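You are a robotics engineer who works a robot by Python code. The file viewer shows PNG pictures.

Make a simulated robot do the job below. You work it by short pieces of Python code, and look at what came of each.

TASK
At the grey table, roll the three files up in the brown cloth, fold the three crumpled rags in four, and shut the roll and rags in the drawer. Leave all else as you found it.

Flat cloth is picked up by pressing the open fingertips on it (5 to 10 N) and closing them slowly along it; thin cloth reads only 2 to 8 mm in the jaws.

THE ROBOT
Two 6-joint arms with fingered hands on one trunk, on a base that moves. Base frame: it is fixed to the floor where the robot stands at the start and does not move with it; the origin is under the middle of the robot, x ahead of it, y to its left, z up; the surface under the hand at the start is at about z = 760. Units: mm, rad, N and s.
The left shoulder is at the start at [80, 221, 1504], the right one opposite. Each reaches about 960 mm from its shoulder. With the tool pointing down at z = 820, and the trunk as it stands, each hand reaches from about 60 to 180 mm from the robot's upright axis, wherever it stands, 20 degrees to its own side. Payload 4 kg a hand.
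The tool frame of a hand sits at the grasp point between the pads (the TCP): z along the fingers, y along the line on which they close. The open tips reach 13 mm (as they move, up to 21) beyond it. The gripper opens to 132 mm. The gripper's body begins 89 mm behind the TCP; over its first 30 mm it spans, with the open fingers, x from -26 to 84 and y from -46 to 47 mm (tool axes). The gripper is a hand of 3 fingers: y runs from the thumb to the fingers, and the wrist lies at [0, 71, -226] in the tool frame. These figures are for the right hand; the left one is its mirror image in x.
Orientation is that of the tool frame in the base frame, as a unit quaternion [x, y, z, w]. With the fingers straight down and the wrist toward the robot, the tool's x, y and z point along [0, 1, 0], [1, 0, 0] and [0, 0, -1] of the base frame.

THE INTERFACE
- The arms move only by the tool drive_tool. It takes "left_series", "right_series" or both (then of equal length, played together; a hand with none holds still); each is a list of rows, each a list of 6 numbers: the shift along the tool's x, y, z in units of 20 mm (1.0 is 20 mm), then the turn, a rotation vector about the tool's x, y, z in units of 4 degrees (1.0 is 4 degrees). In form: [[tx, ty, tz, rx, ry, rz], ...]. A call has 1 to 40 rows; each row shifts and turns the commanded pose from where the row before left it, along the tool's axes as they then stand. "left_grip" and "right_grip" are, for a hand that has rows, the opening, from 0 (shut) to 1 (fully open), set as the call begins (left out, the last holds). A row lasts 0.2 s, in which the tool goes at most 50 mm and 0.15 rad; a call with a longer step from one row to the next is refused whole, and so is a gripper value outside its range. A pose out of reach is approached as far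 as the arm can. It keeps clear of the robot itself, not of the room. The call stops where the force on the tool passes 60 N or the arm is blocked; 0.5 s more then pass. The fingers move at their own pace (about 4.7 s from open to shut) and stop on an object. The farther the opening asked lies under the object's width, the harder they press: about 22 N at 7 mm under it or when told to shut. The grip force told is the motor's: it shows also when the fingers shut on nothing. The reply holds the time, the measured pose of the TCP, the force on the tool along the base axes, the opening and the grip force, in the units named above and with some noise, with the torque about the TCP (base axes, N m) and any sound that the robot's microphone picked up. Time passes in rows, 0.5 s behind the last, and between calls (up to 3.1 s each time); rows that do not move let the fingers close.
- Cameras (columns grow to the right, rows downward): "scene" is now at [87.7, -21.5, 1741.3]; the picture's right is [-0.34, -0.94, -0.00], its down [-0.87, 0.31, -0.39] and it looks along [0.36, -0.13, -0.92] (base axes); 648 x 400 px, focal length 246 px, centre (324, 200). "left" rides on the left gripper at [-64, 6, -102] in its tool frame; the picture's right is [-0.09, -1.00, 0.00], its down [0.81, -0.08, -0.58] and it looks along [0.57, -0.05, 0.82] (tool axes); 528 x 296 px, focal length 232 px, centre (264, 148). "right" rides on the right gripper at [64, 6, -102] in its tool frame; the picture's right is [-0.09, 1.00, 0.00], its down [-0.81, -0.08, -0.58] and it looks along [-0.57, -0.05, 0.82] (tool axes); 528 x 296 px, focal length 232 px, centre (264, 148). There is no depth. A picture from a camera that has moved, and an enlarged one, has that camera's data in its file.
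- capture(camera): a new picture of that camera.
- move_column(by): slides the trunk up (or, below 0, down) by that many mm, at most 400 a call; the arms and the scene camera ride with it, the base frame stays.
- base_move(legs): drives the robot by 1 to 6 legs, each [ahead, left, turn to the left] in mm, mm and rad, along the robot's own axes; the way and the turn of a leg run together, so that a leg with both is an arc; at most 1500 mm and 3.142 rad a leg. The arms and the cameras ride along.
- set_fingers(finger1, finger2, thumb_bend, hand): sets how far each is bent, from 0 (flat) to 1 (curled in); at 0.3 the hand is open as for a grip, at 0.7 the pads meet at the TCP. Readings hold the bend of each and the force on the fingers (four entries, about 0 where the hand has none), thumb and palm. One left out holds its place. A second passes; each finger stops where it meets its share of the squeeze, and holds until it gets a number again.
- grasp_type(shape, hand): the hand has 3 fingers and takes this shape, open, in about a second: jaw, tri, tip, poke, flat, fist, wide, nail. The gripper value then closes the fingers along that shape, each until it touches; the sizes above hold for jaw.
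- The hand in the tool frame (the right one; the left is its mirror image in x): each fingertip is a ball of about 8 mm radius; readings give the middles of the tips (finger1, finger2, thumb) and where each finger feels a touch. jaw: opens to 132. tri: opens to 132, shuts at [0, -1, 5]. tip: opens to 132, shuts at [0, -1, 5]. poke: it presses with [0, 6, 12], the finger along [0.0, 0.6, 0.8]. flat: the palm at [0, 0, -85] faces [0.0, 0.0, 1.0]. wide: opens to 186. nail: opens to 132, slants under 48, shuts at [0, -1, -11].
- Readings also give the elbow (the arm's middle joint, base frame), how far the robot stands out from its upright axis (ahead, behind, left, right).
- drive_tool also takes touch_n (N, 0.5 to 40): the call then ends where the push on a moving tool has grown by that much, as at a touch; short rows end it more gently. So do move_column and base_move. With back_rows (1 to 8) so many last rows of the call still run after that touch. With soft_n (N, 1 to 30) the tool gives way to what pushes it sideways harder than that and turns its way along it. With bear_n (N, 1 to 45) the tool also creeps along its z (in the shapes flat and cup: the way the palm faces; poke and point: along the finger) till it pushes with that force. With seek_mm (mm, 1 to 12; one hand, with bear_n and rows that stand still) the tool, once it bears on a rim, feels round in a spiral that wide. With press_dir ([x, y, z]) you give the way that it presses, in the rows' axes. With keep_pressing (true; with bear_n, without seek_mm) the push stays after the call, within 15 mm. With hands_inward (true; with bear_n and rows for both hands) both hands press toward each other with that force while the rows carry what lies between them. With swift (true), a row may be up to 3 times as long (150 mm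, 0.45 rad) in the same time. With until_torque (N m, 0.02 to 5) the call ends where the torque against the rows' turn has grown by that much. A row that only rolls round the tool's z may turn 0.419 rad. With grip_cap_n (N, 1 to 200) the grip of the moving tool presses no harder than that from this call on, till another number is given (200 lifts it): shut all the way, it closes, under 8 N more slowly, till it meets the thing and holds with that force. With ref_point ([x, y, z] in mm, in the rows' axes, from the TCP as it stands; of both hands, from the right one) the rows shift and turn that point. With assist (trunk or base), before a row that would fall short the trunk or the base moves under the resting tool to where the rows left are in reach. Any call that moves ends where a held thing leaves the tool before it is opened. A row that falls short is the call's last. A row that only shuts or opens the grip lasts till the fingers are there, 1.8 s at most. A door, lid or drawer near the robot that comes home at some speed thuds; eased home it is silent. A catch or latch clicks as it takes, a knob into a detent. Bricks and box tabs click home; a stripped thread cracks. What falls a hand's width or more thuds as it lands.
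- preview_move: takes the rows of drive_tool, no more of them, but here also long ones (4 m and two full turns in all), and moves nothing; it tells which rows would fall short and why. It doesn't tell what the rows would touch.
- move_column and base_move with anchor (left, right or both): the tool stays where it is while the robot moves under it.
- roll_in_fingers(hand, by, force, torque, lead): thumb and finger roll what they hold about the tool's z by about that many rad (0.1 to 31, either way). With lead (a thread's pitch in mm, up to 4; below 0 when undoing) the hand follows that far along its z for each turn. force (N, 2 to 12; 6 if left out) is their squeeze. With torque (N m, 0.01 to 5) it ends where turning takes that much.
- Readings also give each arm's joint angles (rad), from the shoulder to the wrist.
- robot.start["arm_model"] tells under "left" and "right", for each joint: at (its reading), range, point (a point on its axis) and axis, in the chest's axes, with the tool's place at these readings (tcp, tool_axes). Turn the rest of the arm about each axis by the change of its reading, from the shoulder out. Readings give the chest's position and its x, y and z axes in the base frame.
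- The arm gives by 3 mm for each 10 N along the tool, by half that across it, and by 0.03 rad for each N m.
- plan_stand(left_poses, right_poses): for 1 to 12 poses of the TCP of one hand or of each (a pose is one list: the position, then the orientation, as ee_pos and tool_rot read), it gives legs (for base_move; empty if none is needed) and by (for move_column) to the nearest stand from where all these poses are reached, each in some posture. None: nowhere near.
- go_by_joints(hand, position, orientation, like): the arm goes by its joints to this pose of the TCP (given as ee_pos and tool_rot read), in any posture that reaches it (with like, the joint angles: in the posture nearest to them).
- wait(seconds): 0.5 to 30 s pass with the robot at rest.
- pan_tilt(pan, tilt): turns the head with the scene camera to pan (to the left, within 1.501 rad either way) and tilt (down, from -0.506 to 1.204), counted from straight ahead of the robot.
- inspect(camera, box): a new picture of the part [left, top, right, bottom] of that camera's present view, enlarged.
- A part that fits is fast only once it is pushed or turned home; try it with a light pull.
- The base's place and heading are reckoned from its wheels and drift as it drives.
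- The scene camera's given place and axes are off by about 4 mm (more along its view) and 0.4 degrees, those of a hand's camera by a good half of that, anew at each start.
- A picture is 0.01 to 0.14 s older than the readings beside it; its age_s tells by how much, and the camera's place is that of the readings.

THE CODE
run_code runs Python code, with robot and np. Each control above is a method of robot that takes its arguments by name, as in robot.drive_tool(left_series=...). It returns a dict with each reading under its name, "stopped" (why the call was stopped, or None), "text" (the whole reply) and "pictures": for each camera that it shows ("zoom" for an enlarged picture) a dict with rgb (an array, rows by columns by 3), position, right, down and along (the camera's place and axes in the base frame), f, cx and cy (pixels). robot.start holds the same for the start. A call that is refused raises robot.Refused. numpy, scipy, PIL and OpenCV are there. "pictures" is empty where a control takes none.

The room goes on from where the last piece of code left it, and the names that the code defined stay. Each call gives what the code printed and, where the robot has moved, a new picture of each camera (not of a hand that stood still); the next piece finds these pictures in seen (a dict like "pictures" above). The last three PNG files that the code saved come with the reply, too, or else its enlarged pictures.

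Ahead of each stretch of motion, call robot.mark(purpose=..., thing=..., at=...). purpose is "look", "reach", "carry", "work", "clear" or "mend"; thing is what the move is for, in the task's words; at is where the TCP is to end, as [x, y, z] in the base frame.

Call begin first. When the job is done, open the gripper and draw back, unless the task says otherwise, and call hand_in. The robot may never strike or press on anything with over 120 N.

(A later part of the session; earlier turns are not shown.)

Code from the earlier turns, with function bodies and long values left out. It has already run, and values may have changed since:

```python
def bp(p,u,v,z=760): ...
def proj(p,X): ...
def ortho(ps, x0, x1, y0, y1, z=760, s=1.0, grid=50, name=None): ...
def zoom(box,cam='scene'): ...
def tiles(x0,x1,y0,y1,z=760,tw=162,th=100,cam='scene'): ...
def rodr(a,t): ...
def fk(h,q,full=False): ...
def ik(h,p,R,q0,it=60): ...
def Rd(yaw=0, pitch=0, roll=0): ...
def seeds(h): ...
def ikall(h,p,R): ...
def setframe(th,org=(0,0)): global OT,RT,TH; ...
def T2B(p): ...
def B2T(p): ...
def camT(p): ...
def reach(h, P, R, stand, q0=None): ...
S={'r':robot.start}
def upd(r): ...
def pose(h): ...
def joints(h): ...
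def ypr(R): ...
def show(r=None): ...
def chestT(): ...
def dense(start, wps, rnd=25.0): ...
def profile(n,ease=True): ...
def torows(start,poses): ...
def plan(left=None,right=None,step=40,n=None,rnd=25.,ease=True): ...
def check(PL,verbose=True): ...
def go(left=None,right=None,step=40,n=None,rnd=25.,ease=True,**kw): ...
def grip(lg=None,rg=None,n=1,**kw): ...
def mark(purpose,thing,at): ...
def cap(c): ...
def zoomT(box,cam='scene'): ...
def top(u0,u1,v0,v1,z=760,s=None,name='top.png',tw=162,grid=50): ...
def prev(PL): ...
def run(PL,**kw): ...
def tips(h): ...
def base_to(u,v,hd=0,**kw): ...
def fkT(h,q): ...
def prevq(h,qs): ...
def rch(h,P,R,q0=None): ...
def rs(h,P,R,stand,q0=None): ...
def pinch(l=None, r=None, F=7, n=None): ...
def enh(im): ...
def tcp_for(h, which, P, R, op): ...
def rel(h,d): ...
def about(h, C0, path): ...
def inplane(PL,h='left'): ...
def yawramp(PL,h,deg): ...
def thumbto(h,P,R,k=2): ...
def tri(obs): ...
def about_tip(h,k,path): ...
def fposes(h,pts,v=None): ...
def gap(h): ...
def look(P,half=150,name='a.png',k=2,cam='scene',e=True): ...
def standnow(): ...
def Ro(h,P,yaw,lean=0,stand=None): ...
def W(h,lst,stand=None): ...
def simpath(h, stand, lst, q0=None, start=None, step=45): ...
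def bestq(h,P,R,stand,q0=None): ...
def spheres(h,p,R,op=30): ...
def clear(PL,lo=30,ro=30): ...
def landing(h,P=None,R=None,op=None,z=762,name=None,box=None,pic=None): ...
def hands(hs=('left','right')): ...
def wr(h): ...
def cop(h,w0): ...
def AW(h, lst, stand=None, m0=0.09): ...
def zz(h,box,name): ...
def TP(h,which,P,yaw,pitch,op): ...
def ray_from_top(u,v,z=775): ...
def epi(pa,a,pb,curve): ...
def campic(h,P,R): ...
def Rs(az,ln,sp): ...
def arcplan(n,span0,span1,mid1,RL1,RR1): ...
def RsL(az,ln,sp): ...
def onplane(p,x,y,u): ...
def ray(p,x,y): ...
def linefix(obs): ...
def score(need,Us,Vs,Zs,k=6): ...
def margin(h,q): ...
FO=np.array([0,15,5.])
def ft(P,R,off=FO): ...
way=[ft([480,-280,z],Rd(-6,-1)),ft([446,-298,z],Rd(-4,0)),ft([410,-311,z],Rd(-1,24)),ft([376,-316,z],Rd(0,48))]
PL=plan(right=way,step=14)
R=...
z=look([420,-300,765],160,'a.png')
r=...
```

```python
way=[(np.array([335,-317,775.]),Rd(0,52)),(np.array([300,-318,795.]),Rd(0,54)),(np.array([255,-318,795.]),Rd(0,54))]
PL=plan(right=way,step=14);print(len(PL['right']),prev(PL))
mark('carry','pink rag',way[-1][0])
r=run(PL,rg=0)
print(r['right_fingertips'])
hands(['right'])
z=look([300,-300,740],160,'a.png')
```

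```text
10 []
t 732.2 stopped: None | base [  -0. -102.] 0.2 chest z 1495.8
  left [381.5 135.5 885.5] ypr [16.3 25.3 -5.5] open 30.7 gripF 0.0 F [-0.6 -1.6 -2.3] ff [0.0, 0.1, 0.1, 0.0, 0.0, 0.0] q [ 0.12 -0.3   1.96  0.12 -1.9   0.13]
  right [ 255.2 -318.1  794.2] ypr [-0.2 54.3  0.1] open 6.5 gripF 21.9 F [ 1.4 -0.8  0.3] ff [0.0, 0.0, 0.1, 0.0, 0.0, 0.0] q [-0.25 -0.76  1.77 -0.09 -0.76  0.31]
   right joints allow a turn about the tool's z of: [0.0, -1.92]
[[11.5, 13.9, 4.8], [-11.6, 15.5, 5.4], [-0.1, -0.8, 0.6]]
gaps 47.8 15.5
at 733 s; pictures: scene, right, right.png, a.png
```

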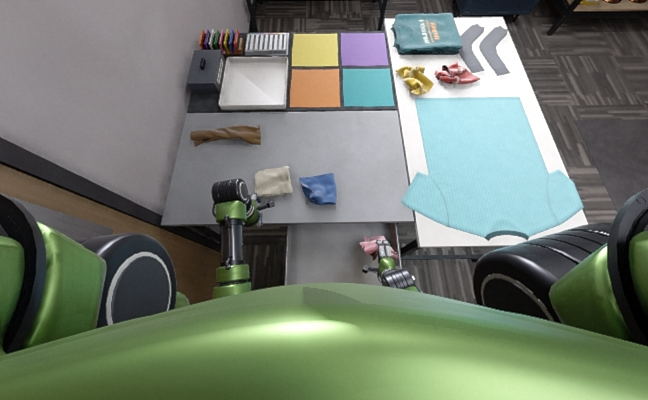

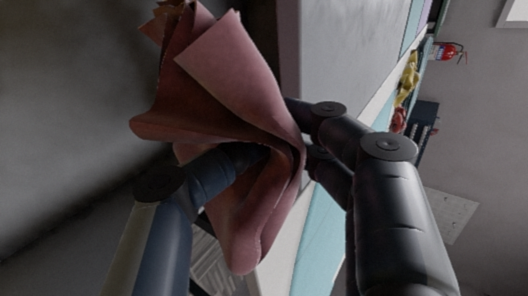

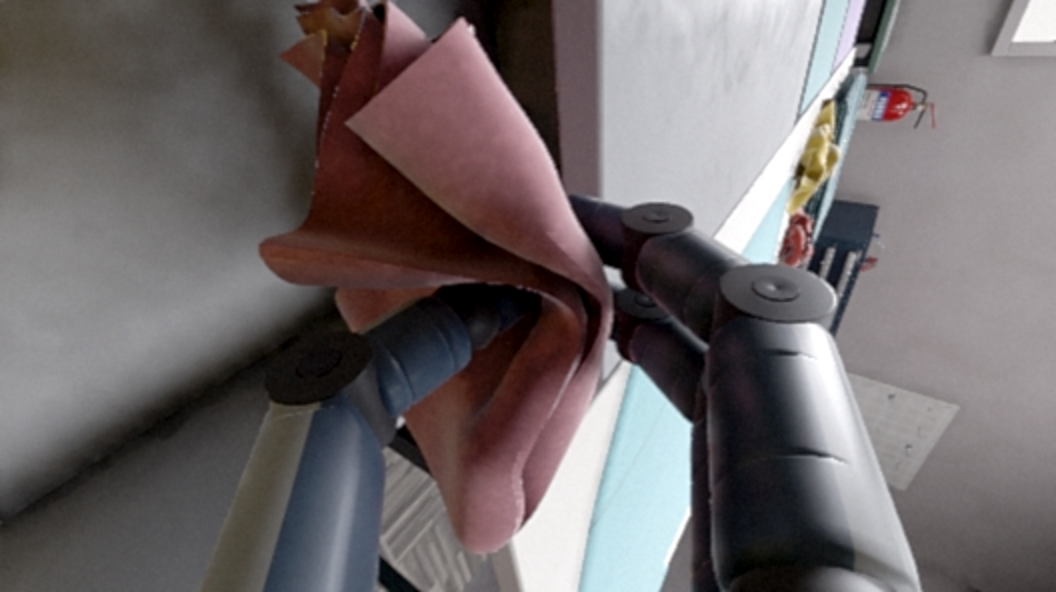

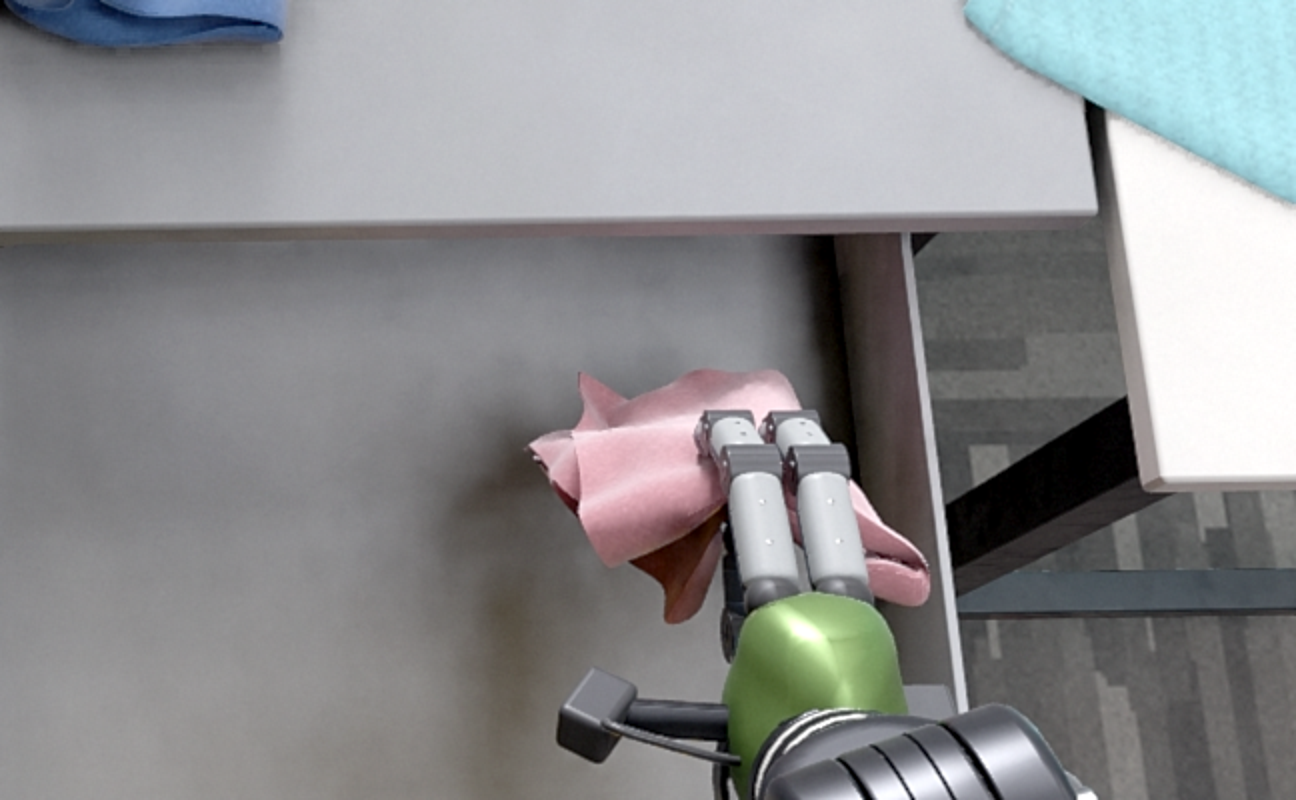

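```python
ph=S['right_pic']
for nm,a,b in(('bot near-left',(680,620),(262,255)),('top near-left',(612,565),(348,125)),('far-left',(530,448),(300,8)),('right',(925,598),(485,550)),('far tip',(580,373),(282,55))):
    print(nm,tri([(z,a[0]/2,a[1]/2),(ph,b[0]/2,b[1]/2)]))
print('wall top',bp(z,905/2,240/2,722),bp(z,958/2,680/2,722))
print('floor edge',bp(z,835/2,240/2,620),bp(z,857/2,460/2,620))
im=enh(ph['rgb']);zz('right',[100,0,340,150],'b.png')
```

```text
bot near-left (array([ 214.3, -303.4,  746.9]), [1.0, 1.0])
top near-left (array([ 231.8, -275.6,  770.4]), [1.2, 1.2])
far-left (array([ 296.1, -260.2,  662.6]), [1.9, 1.9])
right (array([ 213.7, -379.5,  803.6]), [1.6, 1.6])
far tip (array([ 354.6, -295.2,  534.6]), [11.3, 11.3])
wall top [ 369.95321012 -410.5441101   722.        ] [ 195.87349463 -412.38014958  722.        ]
floor edge [ 398.72678037 -409.92268185  620.        ] [ 299.9113738  -409.98839018  620.        ]
at 735 s; pictures: b.png
```

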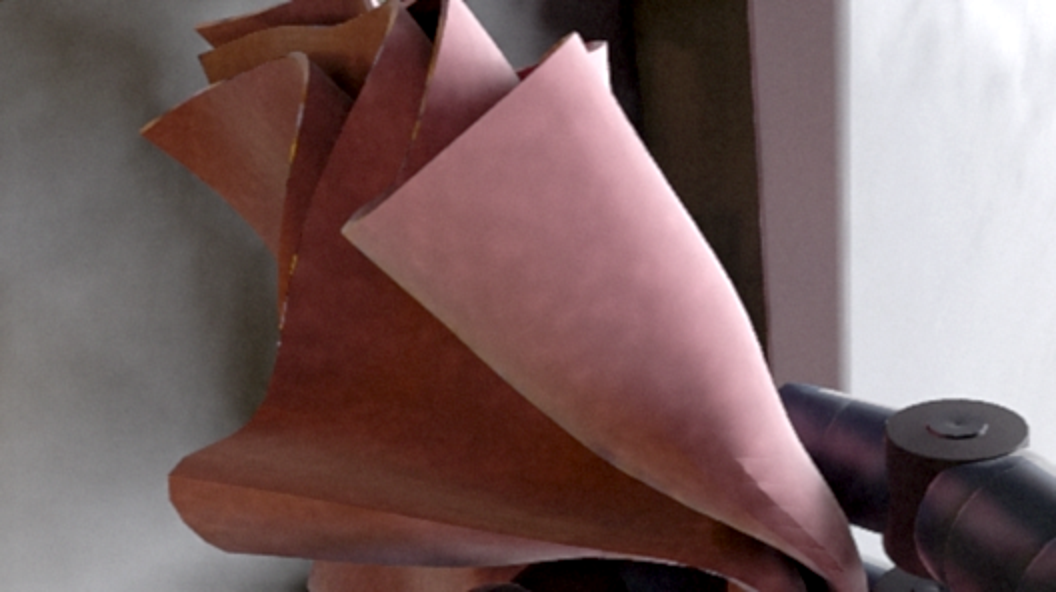

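```python
way=[(np.array([285,-300,768.]),Rd(0,55)),(np.array([324,-288,757.]),Rd(0,56))]
way2=[(np.array([316,-290,735.]),Rd(0,55)),(np.array([292,-295,705.]),Rd(0,51)),(np.array([265,-303,678.]),Rd(0,42))]
PL=plan(right=way,step=20);print(len(PL['right']),prev(PL))
mark('carry','pink rag',[250,-325,648])
r=run(PL)
r=go(right=way2,step=12)
hands(['right'])
z=look([290,-300,640],160,'a.png')
```

```text
6 []
t 736.2 stopped: None | base [  -0. -102.] 0.2 chest z 1495.9
  left [381.9 135.7 885.3] ypr [16.2 25.2 -5.5] open 30.7 gripF 0.1 F [-0.8 -1.9 -2.3] ff [0.0, 0.0, 0.1, 0.1, 0.0, 0.1] q [ 0.12 -0.3   1.96  0.12 -1.9   0.13]
  right [ 323.5 -287.8  756.7] ypr [-0.1 56.   0. ] open 6.5 gripF 22.3 F [ 0.9 -1.3  0.6] ff [0.0, 0.0, 0.0, 0.0, 0.1, 0.0] q [-0.38 -0.55  1.56 -0.15 -0.75  0.48]
   right joints allow a turn about the tool's z of: [0.873, -3.316]
t 739.2 stopped: None | base [  -0. -102.] 0.2 chest z 1495.8
  left [381.8 135.7 885.3] ypr [16.2 25.2 -5.5] open 30.7 gripF 0.0 F [-0.6 -1.5 -1.8] ff [0.0, 0.1, 0.0, 0.0, 0.1, 0.0] q [ 0.12 -0.3   1.96  0.12 -1.9   0.13]
  right [ 265.2 -303.2  678.8] ypr [-0.  42.1 -0.1] open 6.5 gripF 21.6 F [ 1.1 -0.1  1.1] ff [0.0, 0.1, 0.0, 0.0, 0.0, 0.0] q [-0.26 -0.49  1.34 -0.01 -0.82  0.27]
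   right joints allow a turn about the tool's z of: [0.524, -2.793]
gaps 47.8 14.4
at 739 s; pictures: scene, right, right.png, a.png
```

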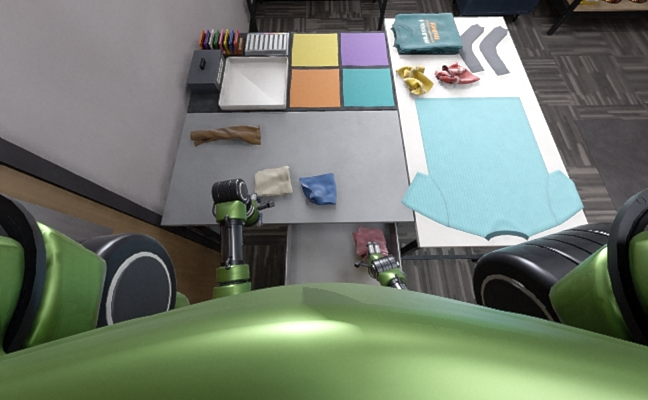

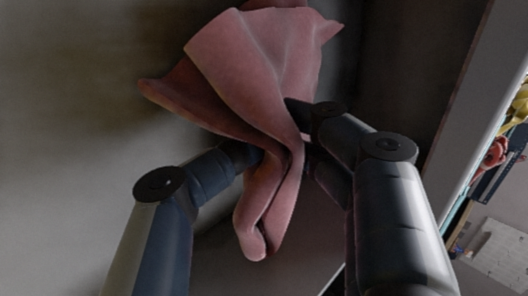

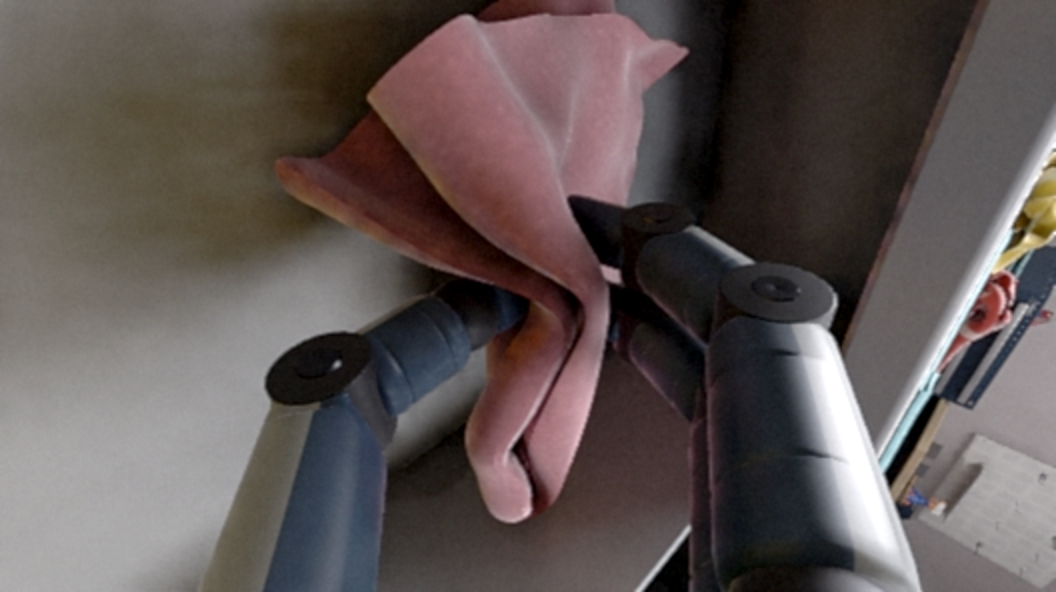

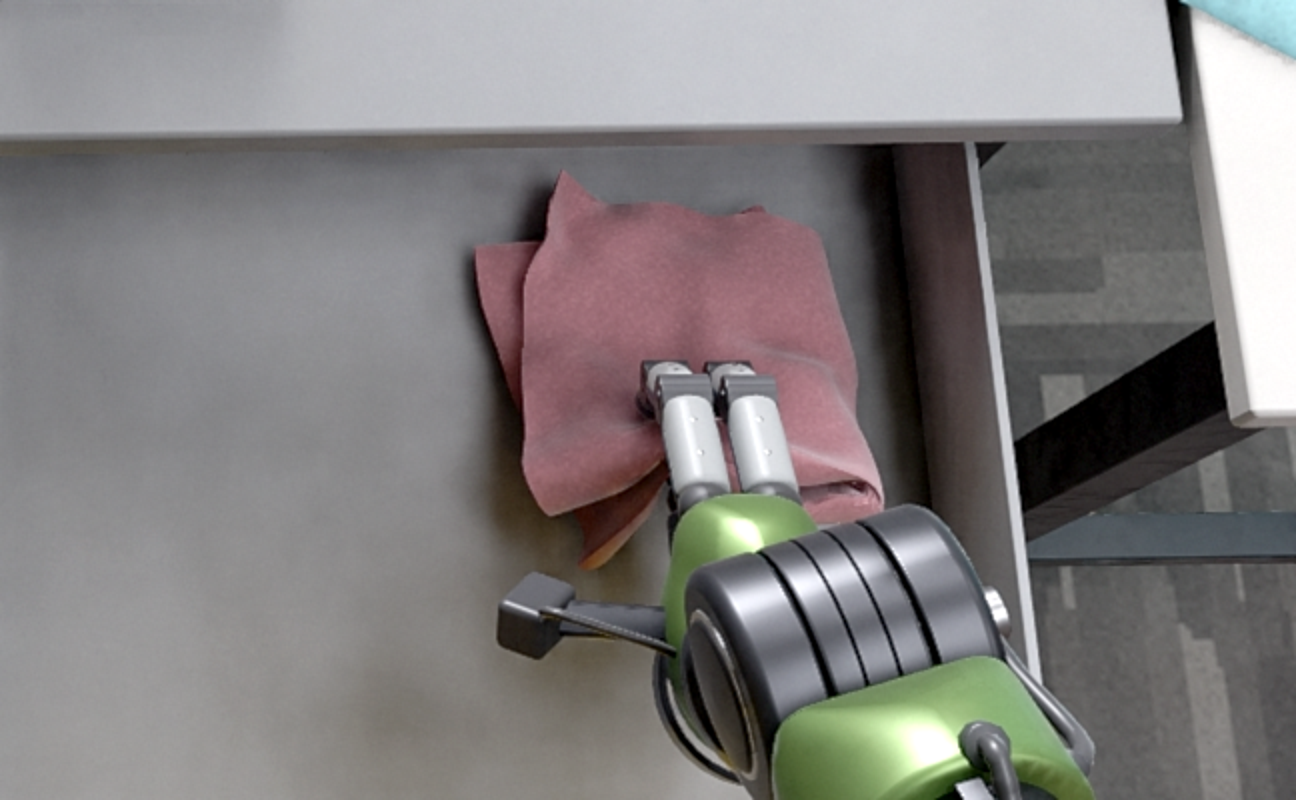

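```python
r=go(right=[(np.array([254,-316,660.]),Rd(0,36)),(np.array([249,-328,651.]),Rd(0,32))],step=10,touch_n=8)
mark('clear','pink rag',[205,-328,700])
grip(rg=52,n=7)
hands(['right'])
z=look([290,-300,640],160,'a.png')
```

```text
t 741.5 stopped: None | base [  -0. -102.] 0.2 chest z 1495.8
  left [382.  135.8 885.2] ypr [16.2 25.2 -5.5] open 30.7 gripF 0.1 F [-0.4 -1.4 -2.4] ff [0.0, 0.0, 0.0, 0.0, 0.0, 0.0] q [ 0.12 -0.3   1.96  0.12 -1.9   0.13]
  right [ 249.4 -327.5  651. ] ypr [ 0.  31.9  0.3] open 6.5 gripF 22.1 F [-0.1 -0.4  0.1] ff [0.0, 0.1, 0.0, 0.0, 0.0, 0.0] q [ 0.02 -0.42  1.25  0.   -0.98 -0.02]
   right joints allow a turn about the tool's z of: [0.349, -2.793]
t 744.4 stopped: None | base [  -0. -102.] 0.2 chest z 1495.9
  left [381.7 136.2 885.1] ypr [16.2 25.2 -5.6] open 30.7 gripF 0.1 F [-0.7 -1.3 -2.4] ff [0.0, 0.1, 0.1, 0.0, 0.0, 0.1] q [ 0.12 -0.3   1.96  0.12 -1.9   0.13]
  right [ 252.1 -327.6  655.2] ypr [ 0.  31.9  0.2] open 51.7 gripF 0.1 F [ 2.1 -0.3 13.7] ff [0.1, 0.0, 0.0, 0.0, 14.3, 0.0] q [ 0.02 -0.42  1.27  0.   -0.99 -0.02]
   right joints allow a turn about the tool's z of: [0.349, -2.793]
gaps 47.8 66.9
at 744 s; pictures: scene, right, right.png, a.png
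```

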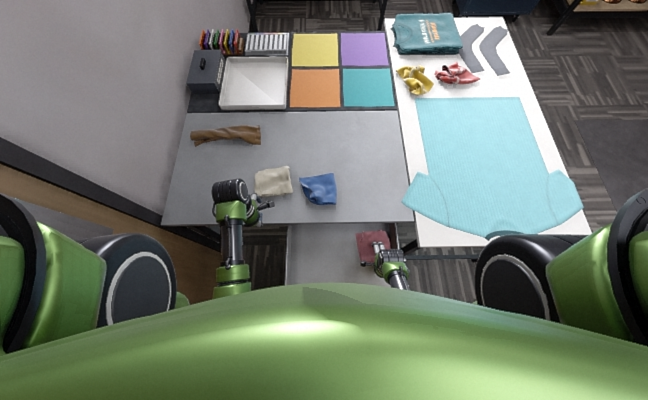

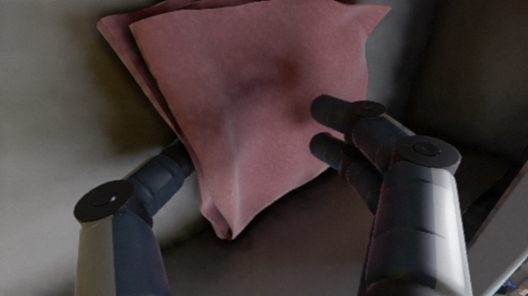

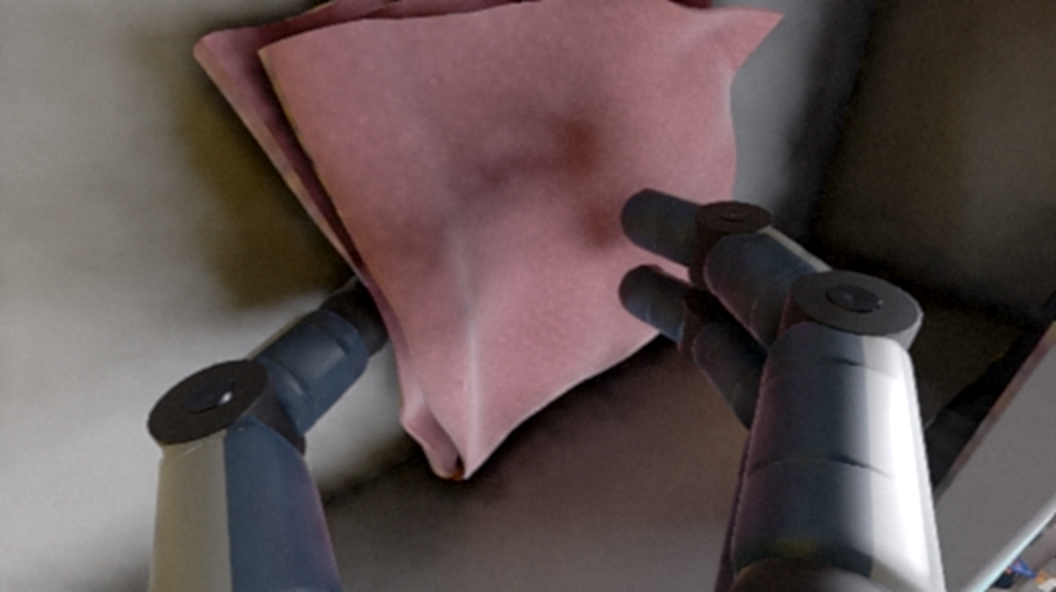

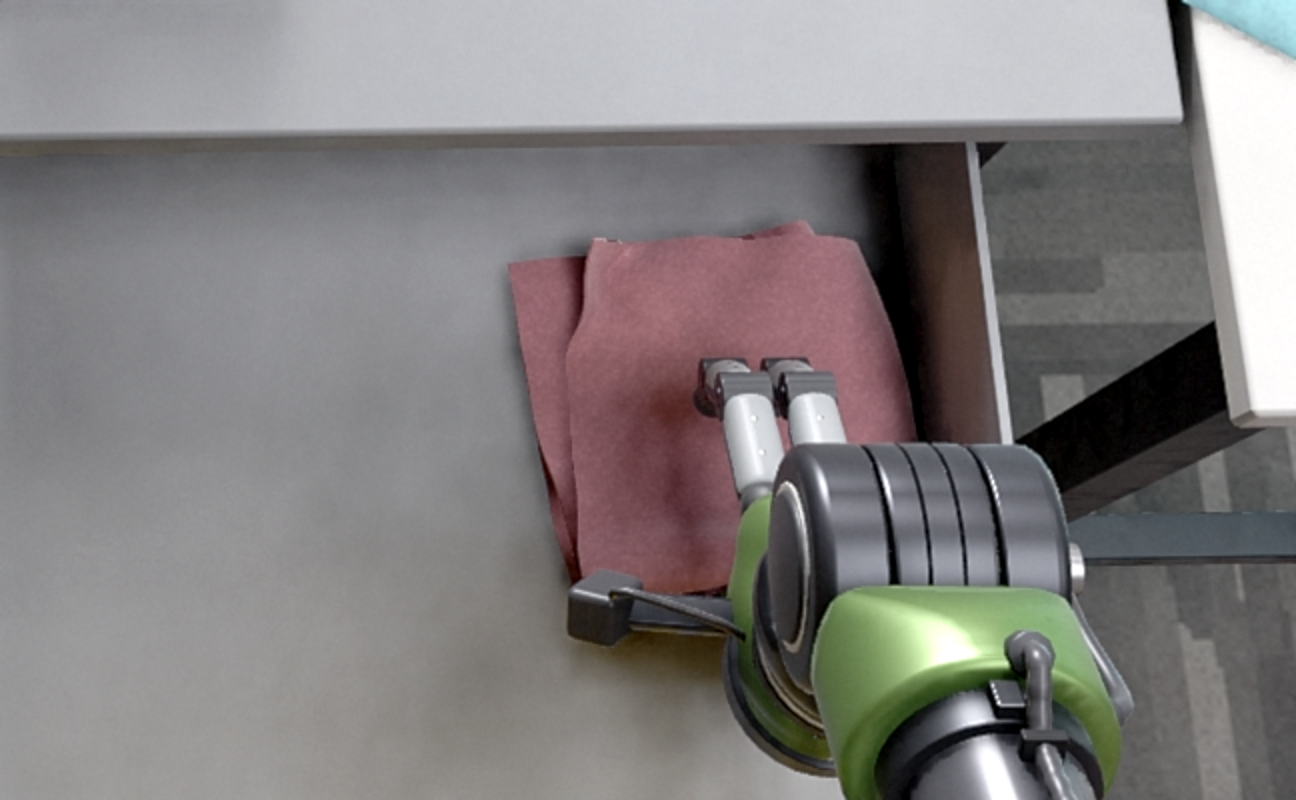

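```python
way=[(np.array([246,-328,660.]),Rd(0,31)),(np.array([218,-328,662.]),Rd(0,27)),(np.array([214,-322,720.]),Rd(0,27)),(np.array([280,-240,830.]),Rd(0,24)),(np.array([420,-130,850.]),Rd(0,20))]
PL=plan(right=way,step=32,rnd=12.);print(len(PL['right']),prev(PL),clear(PL,30,52).min())
mark('clear','pink rag',way[-1][0])
r=run(PL)
hands(['right'])
top(170,420,-440,80,z=632,name='top.png',tw=81)
```

```text
15 [] 96
t 748.0 stopped: None | base [  -0. -102.] 0.2 chest z 1495.9
  left [382.1 136.  885.1] ypr [16.2 25.2 -5.6] open 30.7 gripF 0.0 F [-0.7 -2.3 -2.2] ff [0.0, 0.0, 0.0, 0.1, 0.1, 0.0] q [ 0.12 -0.3   1.96  0.12 -1.9   0.13]
  right [ 417.7 -129.7  845.1] ypr [-0.1 20.2 -0.3] open 52.5 gripF 0.1 F [-0.4 -0.2 -1.2] ff [0.1, 0.1, 0.0, 0.1, 0.0, 0.0] q [-0.55  0.    1.56  0.18 -1.86  0.58]
   right joints allow a turn about the tool's z of: [2.269, -3.665]
gaps 47.8 68.8
at 748 s; pictures: scene, right, right.png, top.png
```

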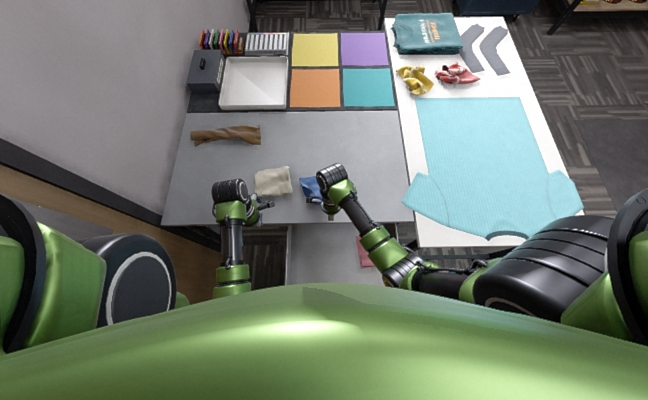

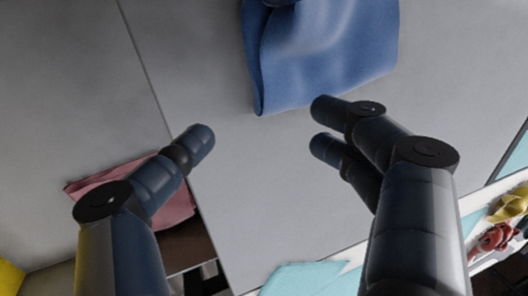

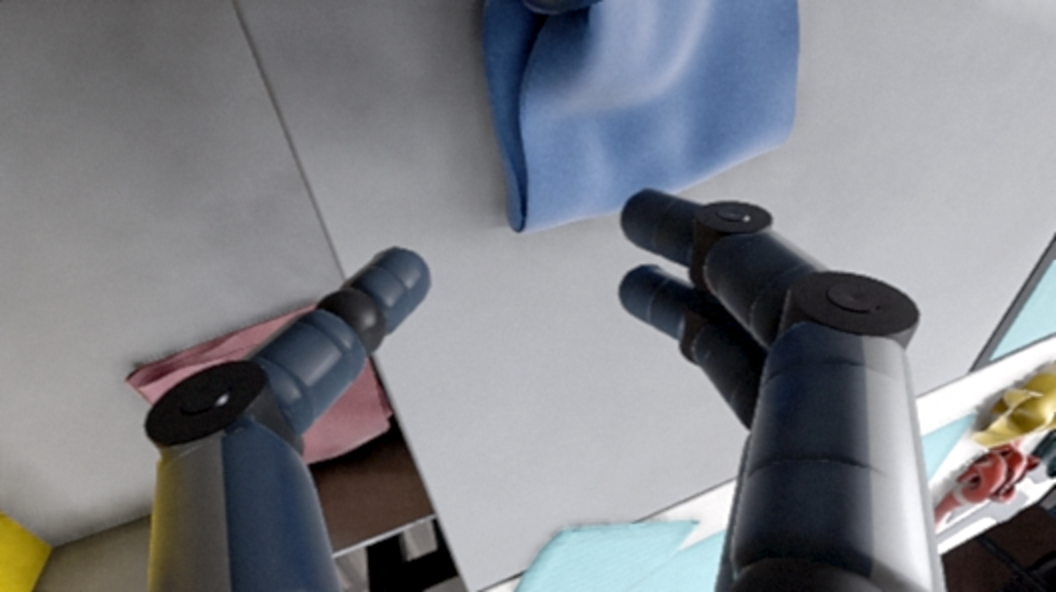

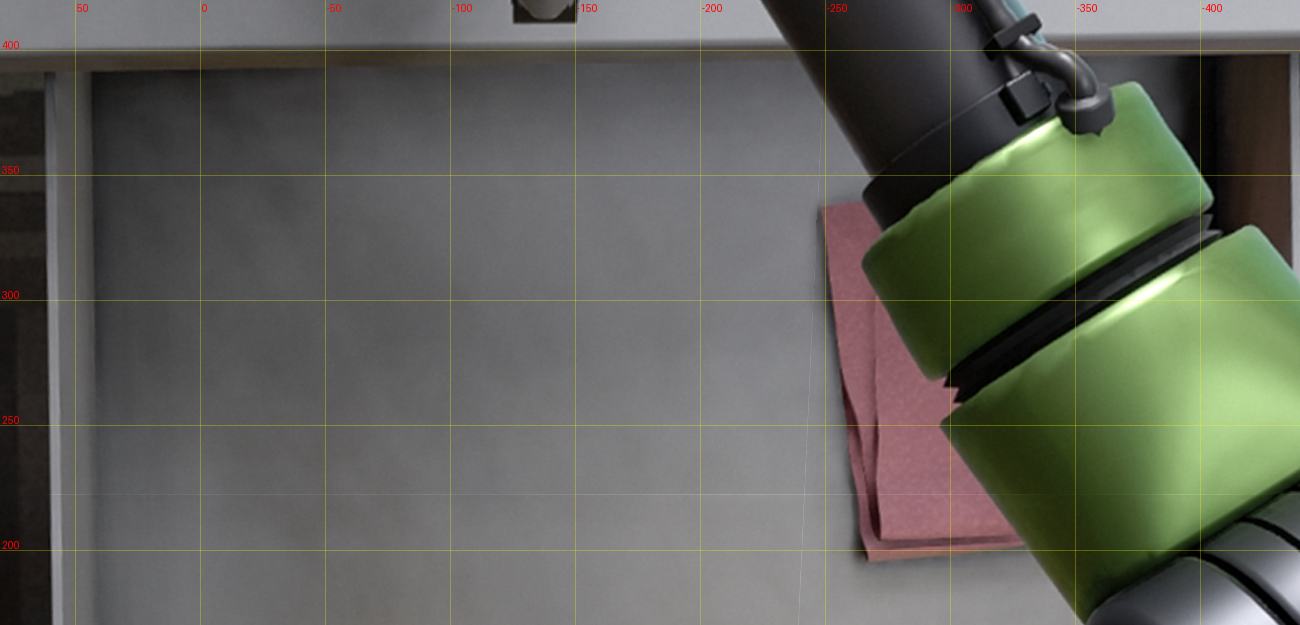

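```python
for yaw in (-60,-75,-90):
  for pit in (-10,-20,-30):
    q,ok=reach('right',(495,-138,778),Rd(yaw,pit),standnow(),joints('right'));print('R',yaw,pit,ok,round(margin('right',q),2),end=' | ')
print()
for yaw in (60,75,90,105):
  for pit in (0,-15,-30):
    o=[]
    for P in ((468,-65,785),(450,0,785),(468,-30,840)):
        q,ok=reach('left',P,Rd(yaw,pit),standnow(),joints('left'));o.append(round(float(margin('left',q)),2) if ok else None)
    print('L',yaw,pit,o)
```

```text
R -60 -10 True 0.42 | R -60 -20 False -0.02 | R -60 -30 False -0.23 | R -75 -10 True 0.6 | R -75 -20 True 0.41 | R -75 -30 False 0.01 | R -90 -10 True 0.59 | R -90 -20 True 0.61 | R -90 -30 True 0.44 | 
L 60 0 [0.49, 0.38, 0.29]
L 60 -15 [0.39, 0.27, 0.2]
L 60 -30 [None, 0.12, 0.11]
L 75 0 [0.55, 0.46, 0.44]
L 75 -15 [0.54, 0.41, 0.36]
L 75 -30 [0.39, 0.3, 0.26]
L 90 0 [0.5, 0.41, 0.43]
L 90 -15 [0.49, 0.43, 0.43]
L 90 -30 [0.55, 0.46, 0.46]
L 105 0 [0.45, 0.36, 0.38]
L 105 -15 [0.4, 0.34, 0.34]
L 105 -30 [0.41, 0.37, 0.34]
at 748 s; pictures: none, as the robot has not moved
```

```python
FOs=np.array([0,9,5.])
wr=[ft([490,-140,825],Rd(-90,-28),FOs)]
wl=[(np.array([450,-25,850.]),Rd(90,-22))]
PL=plan(left=wl,right=wr,step=40);print(len(PL['right']),prev(PL),clear(PL,45,30))
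mark('mend','blue rag',wl[-1][0])
r=run(PL,lg=45,rg=4)
hands()
z=look([490,-60,775],110,'a.png')
```

```text
17 [] [ 94  90  87  87  87  90  94  99 103  93  84  76  69  63  57  53  52]
t 752.3 stopped: None | base [  -0. -102.] 0.2 chest z 1495.8
  left [449.5 -25.1 849.6] ypr [ 90.1 -22.1   0.1] open 44.3 gripF 0.1 F [-0.2 -0.   0.5] ff [0.0, 0.0, 0.1, 0.0, 0.1, 0.0] q [ 0.03 -0.    1.43  1.08 -1.52  1.43]
  right [ 490.3 -134.6  832.8] ypr [-89.8 -28.2  -0.2] open 3.8 gripF 0.1 F [-2.5 -3.1 -2.1] ff [0.1, 0.0, 0.0, 0.0, 0.1, 0.0] q [-0.06  0.15  1.14  1.22 -1.42  1.33]
   left joints allow a turn about the tool's z of: [0.873, -1.222] | right joints allow a turn about the tool's z of: [1.222, -4.712]
gaps 61.3 22.1
at 752 s; pictures: scene, right, left, left.png, right.png, a.png
```

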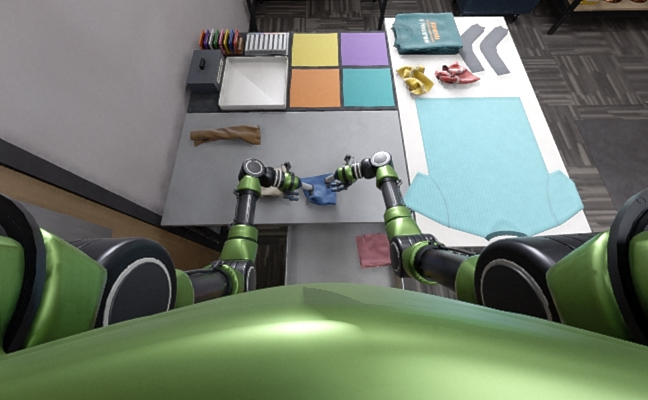

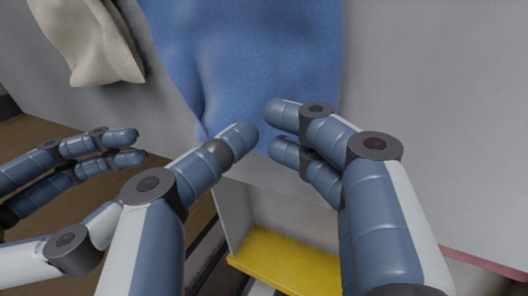

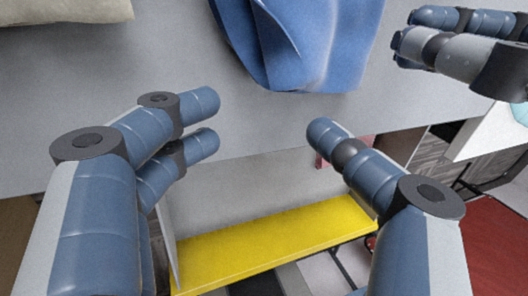

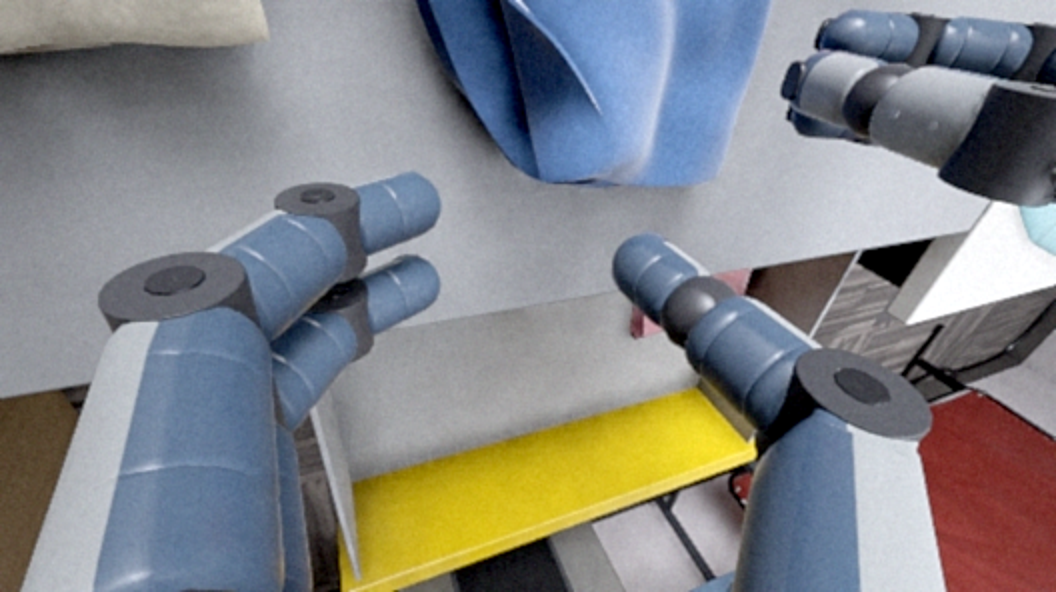

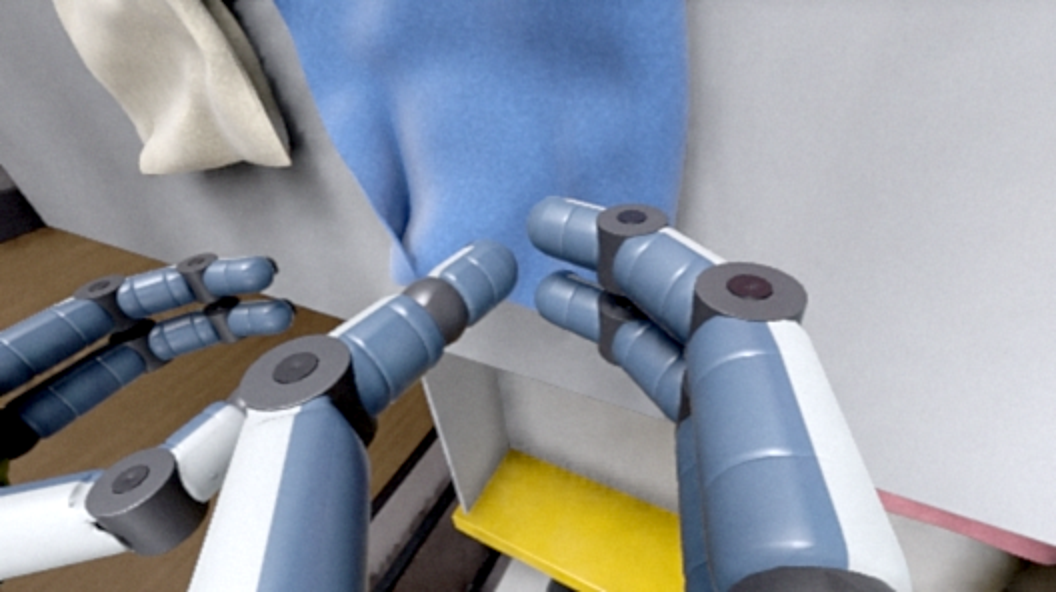

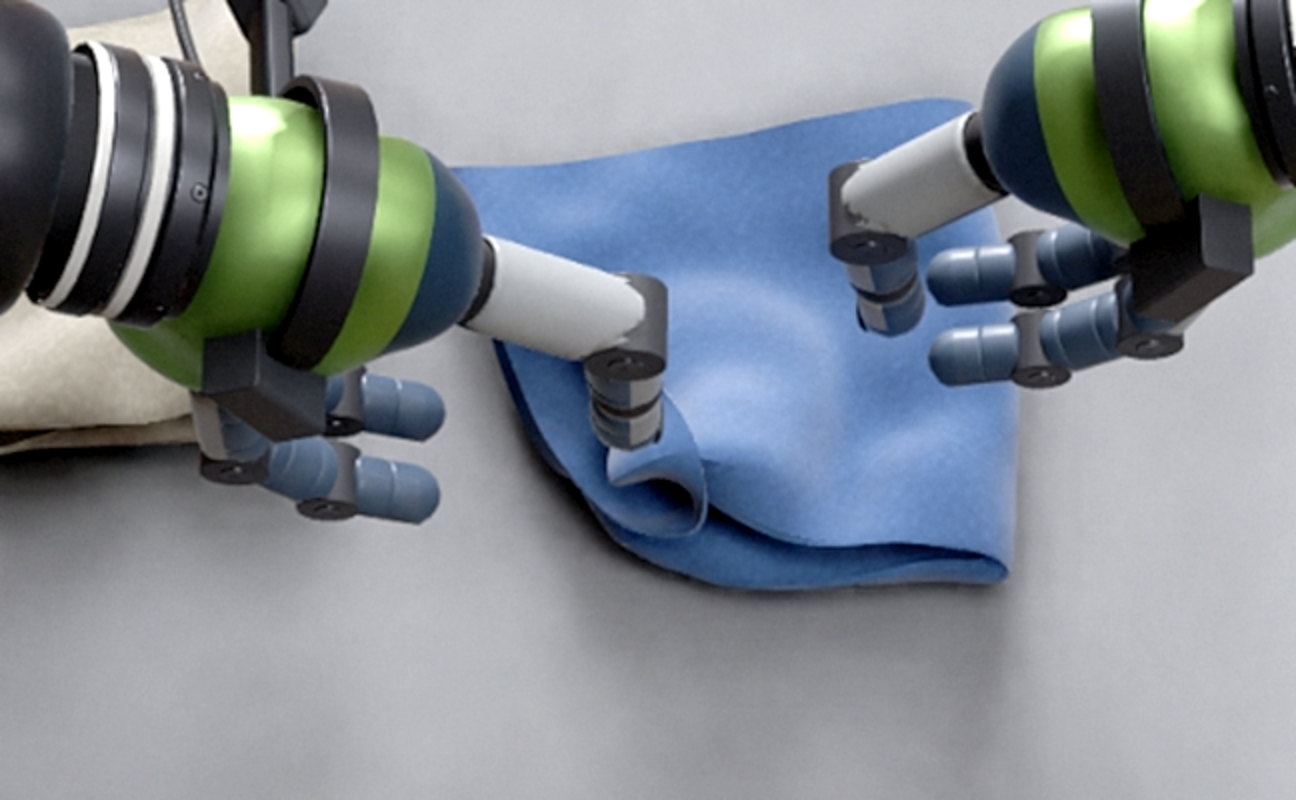

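```python
pl=S['left_pic']
rim_s=[(665,385),(690,430),(703,470),(706,500),(695,528),(660,537),(625,525),(595,495)]
for pt in ((560,50),(585,85),(600,112),(540,182),(530,150),(515,60),(600,184)):
    print(pt,epi(pl,pt,z,rim_s))
zl=zz('left',[190,0,390,112],'b.png')
zs=look([475,-60,780],55,'a.png')
```

```text
(560, 50) (array([490.1, -64.6, 773.5]), [0.0, 0.0])
(585, 85) (array([483.1, -64.2, 796.2]), [0.0, 0.0])
(600, 112) (array([477. , -65.6, 806.2]), [0.0, 0.0])
(540, 182) (array([446.9, -55.1, 789.1]), [0.0, 0.0])
(530, 150) (array([452.7, -58.3, 769.8]), [0.0, 0.0])
(515, 60) (array([477.4, -69.6, 717.1]), [0.0, 0.0])
(600, 184) (array([449.8, -74.2, 801.1]), [0.0, 0.0])
at 752 s; pictures: b.png, a.png
```

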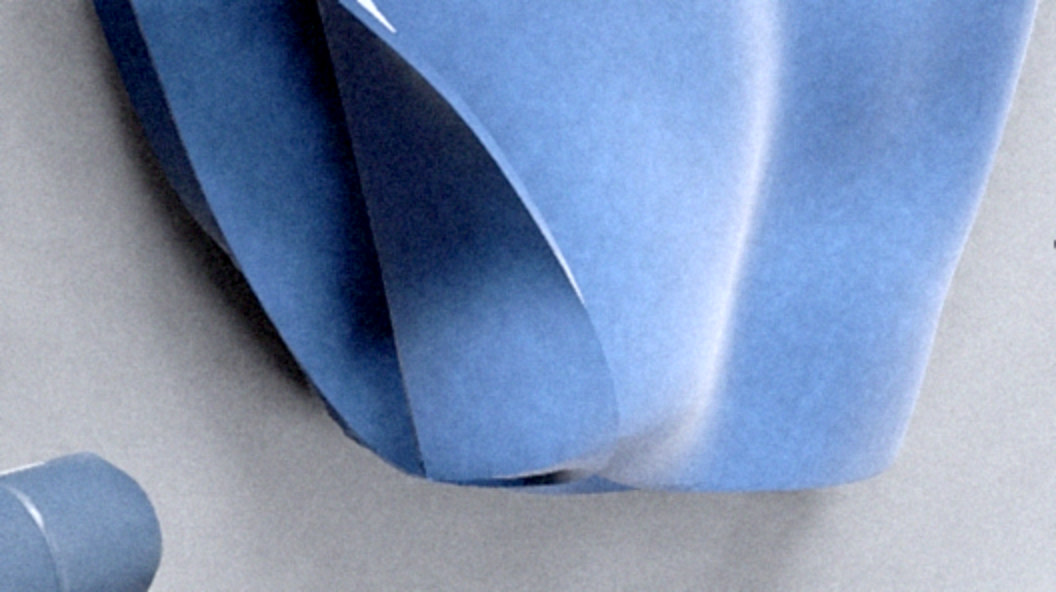

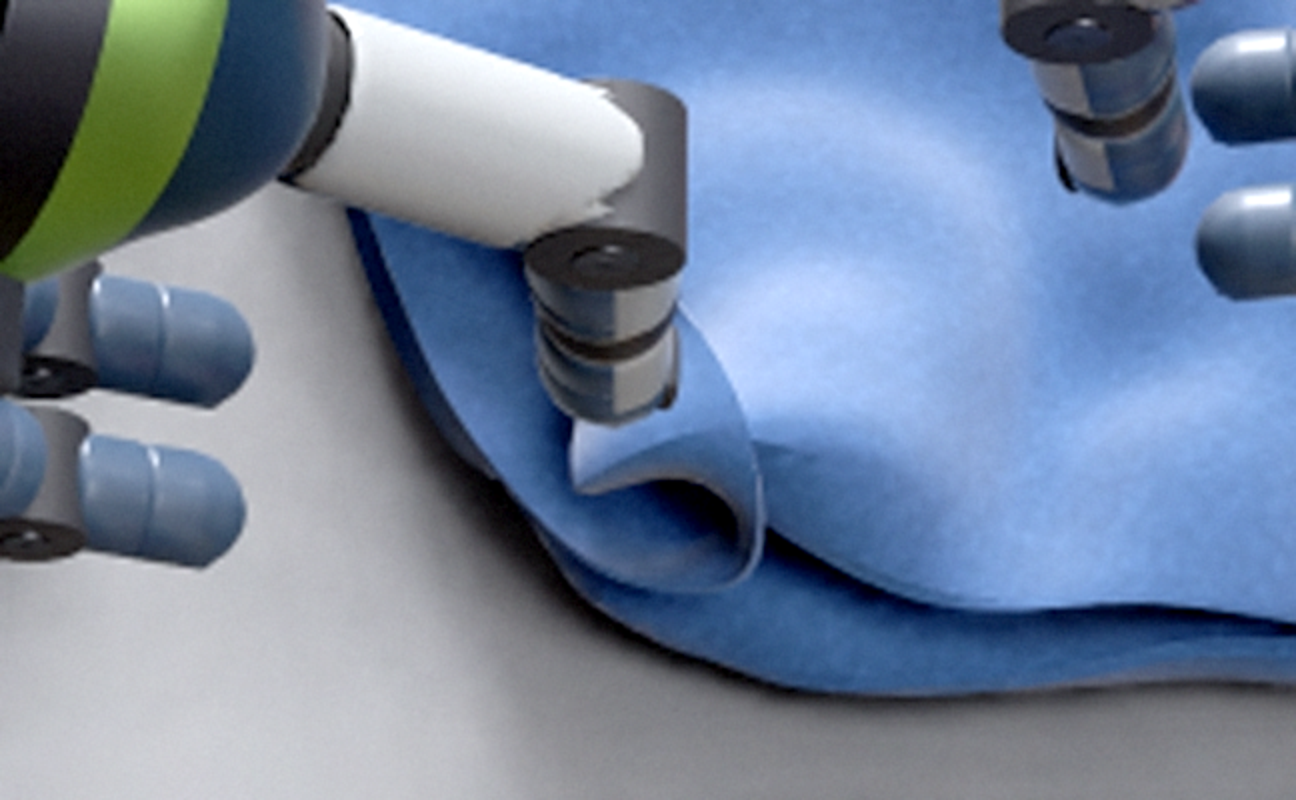

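```python
TO=np.array([0,-31,4.5])
Rr=Rd(-90,-32)
pin=ft([499,-146,773],Rr,FOs)
print(reach('right',*pin,standnow(),joints('right')))
for pit in (-10,-14,-18):
  for yaw in (80,90):
    wl=[ft([461,-86,830],Rd(yaw,pit),TO),ft([461,-86,792],Rd(yaw,pit),TO),ft([455,-55,786],Rd(yaw,pit/2),TO),ft([447,-5,780],Rd(yaw,0),TO)]
    PL=plan(left=wl,step=12);PL['right']=[pin]*len(PL['left'])
    print(pit,yaw,clear(PL,45,4),prev({'left':PL['left']}))
```

```text
(array([-0.01170126,  0.31131479,  0.69243487,  1.30978744, -1.395266  ,
        1.0301724 ]), True)
-10 80 [71 67 63 58 54 50 46 44 39 33 31 33 38 45 54 64 74 84 92 96] []
-10 90 [70 66 60 54 49 45 40 34 31 32 37 44 53 63 73 83 91 95] []
-14 80 [70 66 60 55 50 46 44 39 35 34 36 41 48 56 65 74 84 92 96] []
-14 90 [69 62 54 49 45 38 34 35 37 42 49 57 65 74 84 92 95] []
-18 80 [70 65 58 52 47 45 41 37 36 38 42 46 52 59 67 76 85 93 96] []
-18 90 [69 60 52 47 43 38 37 38 42 46 52 59 66 75 84 92 95] []
at 752 s; pictures: scene
```

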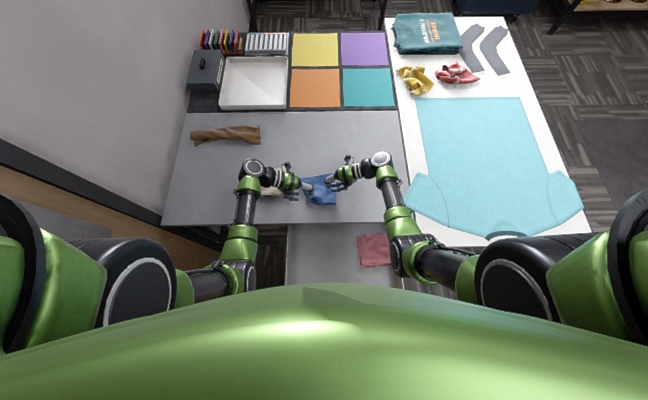

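```python
Rr=Rd(-90,-24)
wr=[ft([490,-139,792],Rr,FOs)]
wl=[ft([463,-86,832],Rd(88,-10),TO)]
PL=plan(left=wl,right=wr,step=25);print(prev(PL),clear(PL,45,4))
mark('mend','blue rag',wl[-1][0])
r=run(PL)
r=go(right=[ft([490,-139,766],Rr,FOs)],step=4,ease=False,touch_n=5)
print(tips('right').round(1),tips('left').round(1))
hands(['left'])
z=look([480,-60,775],90,'a.png')
```

```text
[] [42 28 14]
t 753.5 stopped: None | base [  -0. -102.] 0.2 chest z 1495.8
  left [464.6 -55.2 831.2] ypr [87.9 -9.8 -0.2] open 44.3 gripF 0.1 F [-0.4  0.8  0.2] ff [0.0, 0.0, 0.0, 0.1, 0.1, 0.0] q [-0.16  0.05  1.39  0.88 -1.39  1.55]
  right [ 488.9 -133.2  800.7] ypr [-90.1 -24.1   0. ] open 3.8 gripF 0.1 F [-2.4 -3.3 -2.8] ff [0.0, 0.1, 0.0, 0.0, 0.1, 0.0] q [-0.09  0.17  1.04  1.17 -1.34  1.28]
   left joints allow a turn about the tool's z of: [1.396, -1.222] | right joints allow a turn about the tool's z of: [1.222, -4.712]
t 755.7 stopped: stopped in row 7 (right hand): the force on the tool changed by as much as was asked; the commanded pose now lies on the row's line, as far along as the tool got | base [  -0. -102.] 0.2 chest z 1495.8
  left [464.9 -55.1 831.3] ypr [87.8 -9.9 -0.3] open 44.3 gripF 0.1 F [-0.1  0.3 -0.1] ff [0.1, 0.0, 0.0, 0.0, 0.0, 0.0] q [-0.16  0.05  1.39  0.88 -1.39  1.55]
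  right [ 491.6 -132.1  779.3] ypr [-90.2 -24.    0.1] open 3.4 gripF 0.0 F [0.1 0.4 4.2] ff [0.0, 0.0, 0.0, 0.0, 0.0, 0.0] q [-0.09  0.22  0.91  1.19 -1.3   1.2 ]
   right joints allow a turn about the tool's z of: [1.396, -4.712] | stopped in row 7 (right hand): the force on the tool changed by as much as was asked; the commanded pose now lies on the row's line, as far along as the tool got
[[ 503.1 -138.3  771.4]
 [ 479.6 -137.9  771.9]
 [ 492.3 -119.8  780.2]] [[477.4 -27.4 820.1]
 [454.2 -25.1 821.8]
 [464.3 -86.3 833.4]]
gaps 61.3 20.2
at 756 s; pictures: scene, right, left, left.png, a.png
```

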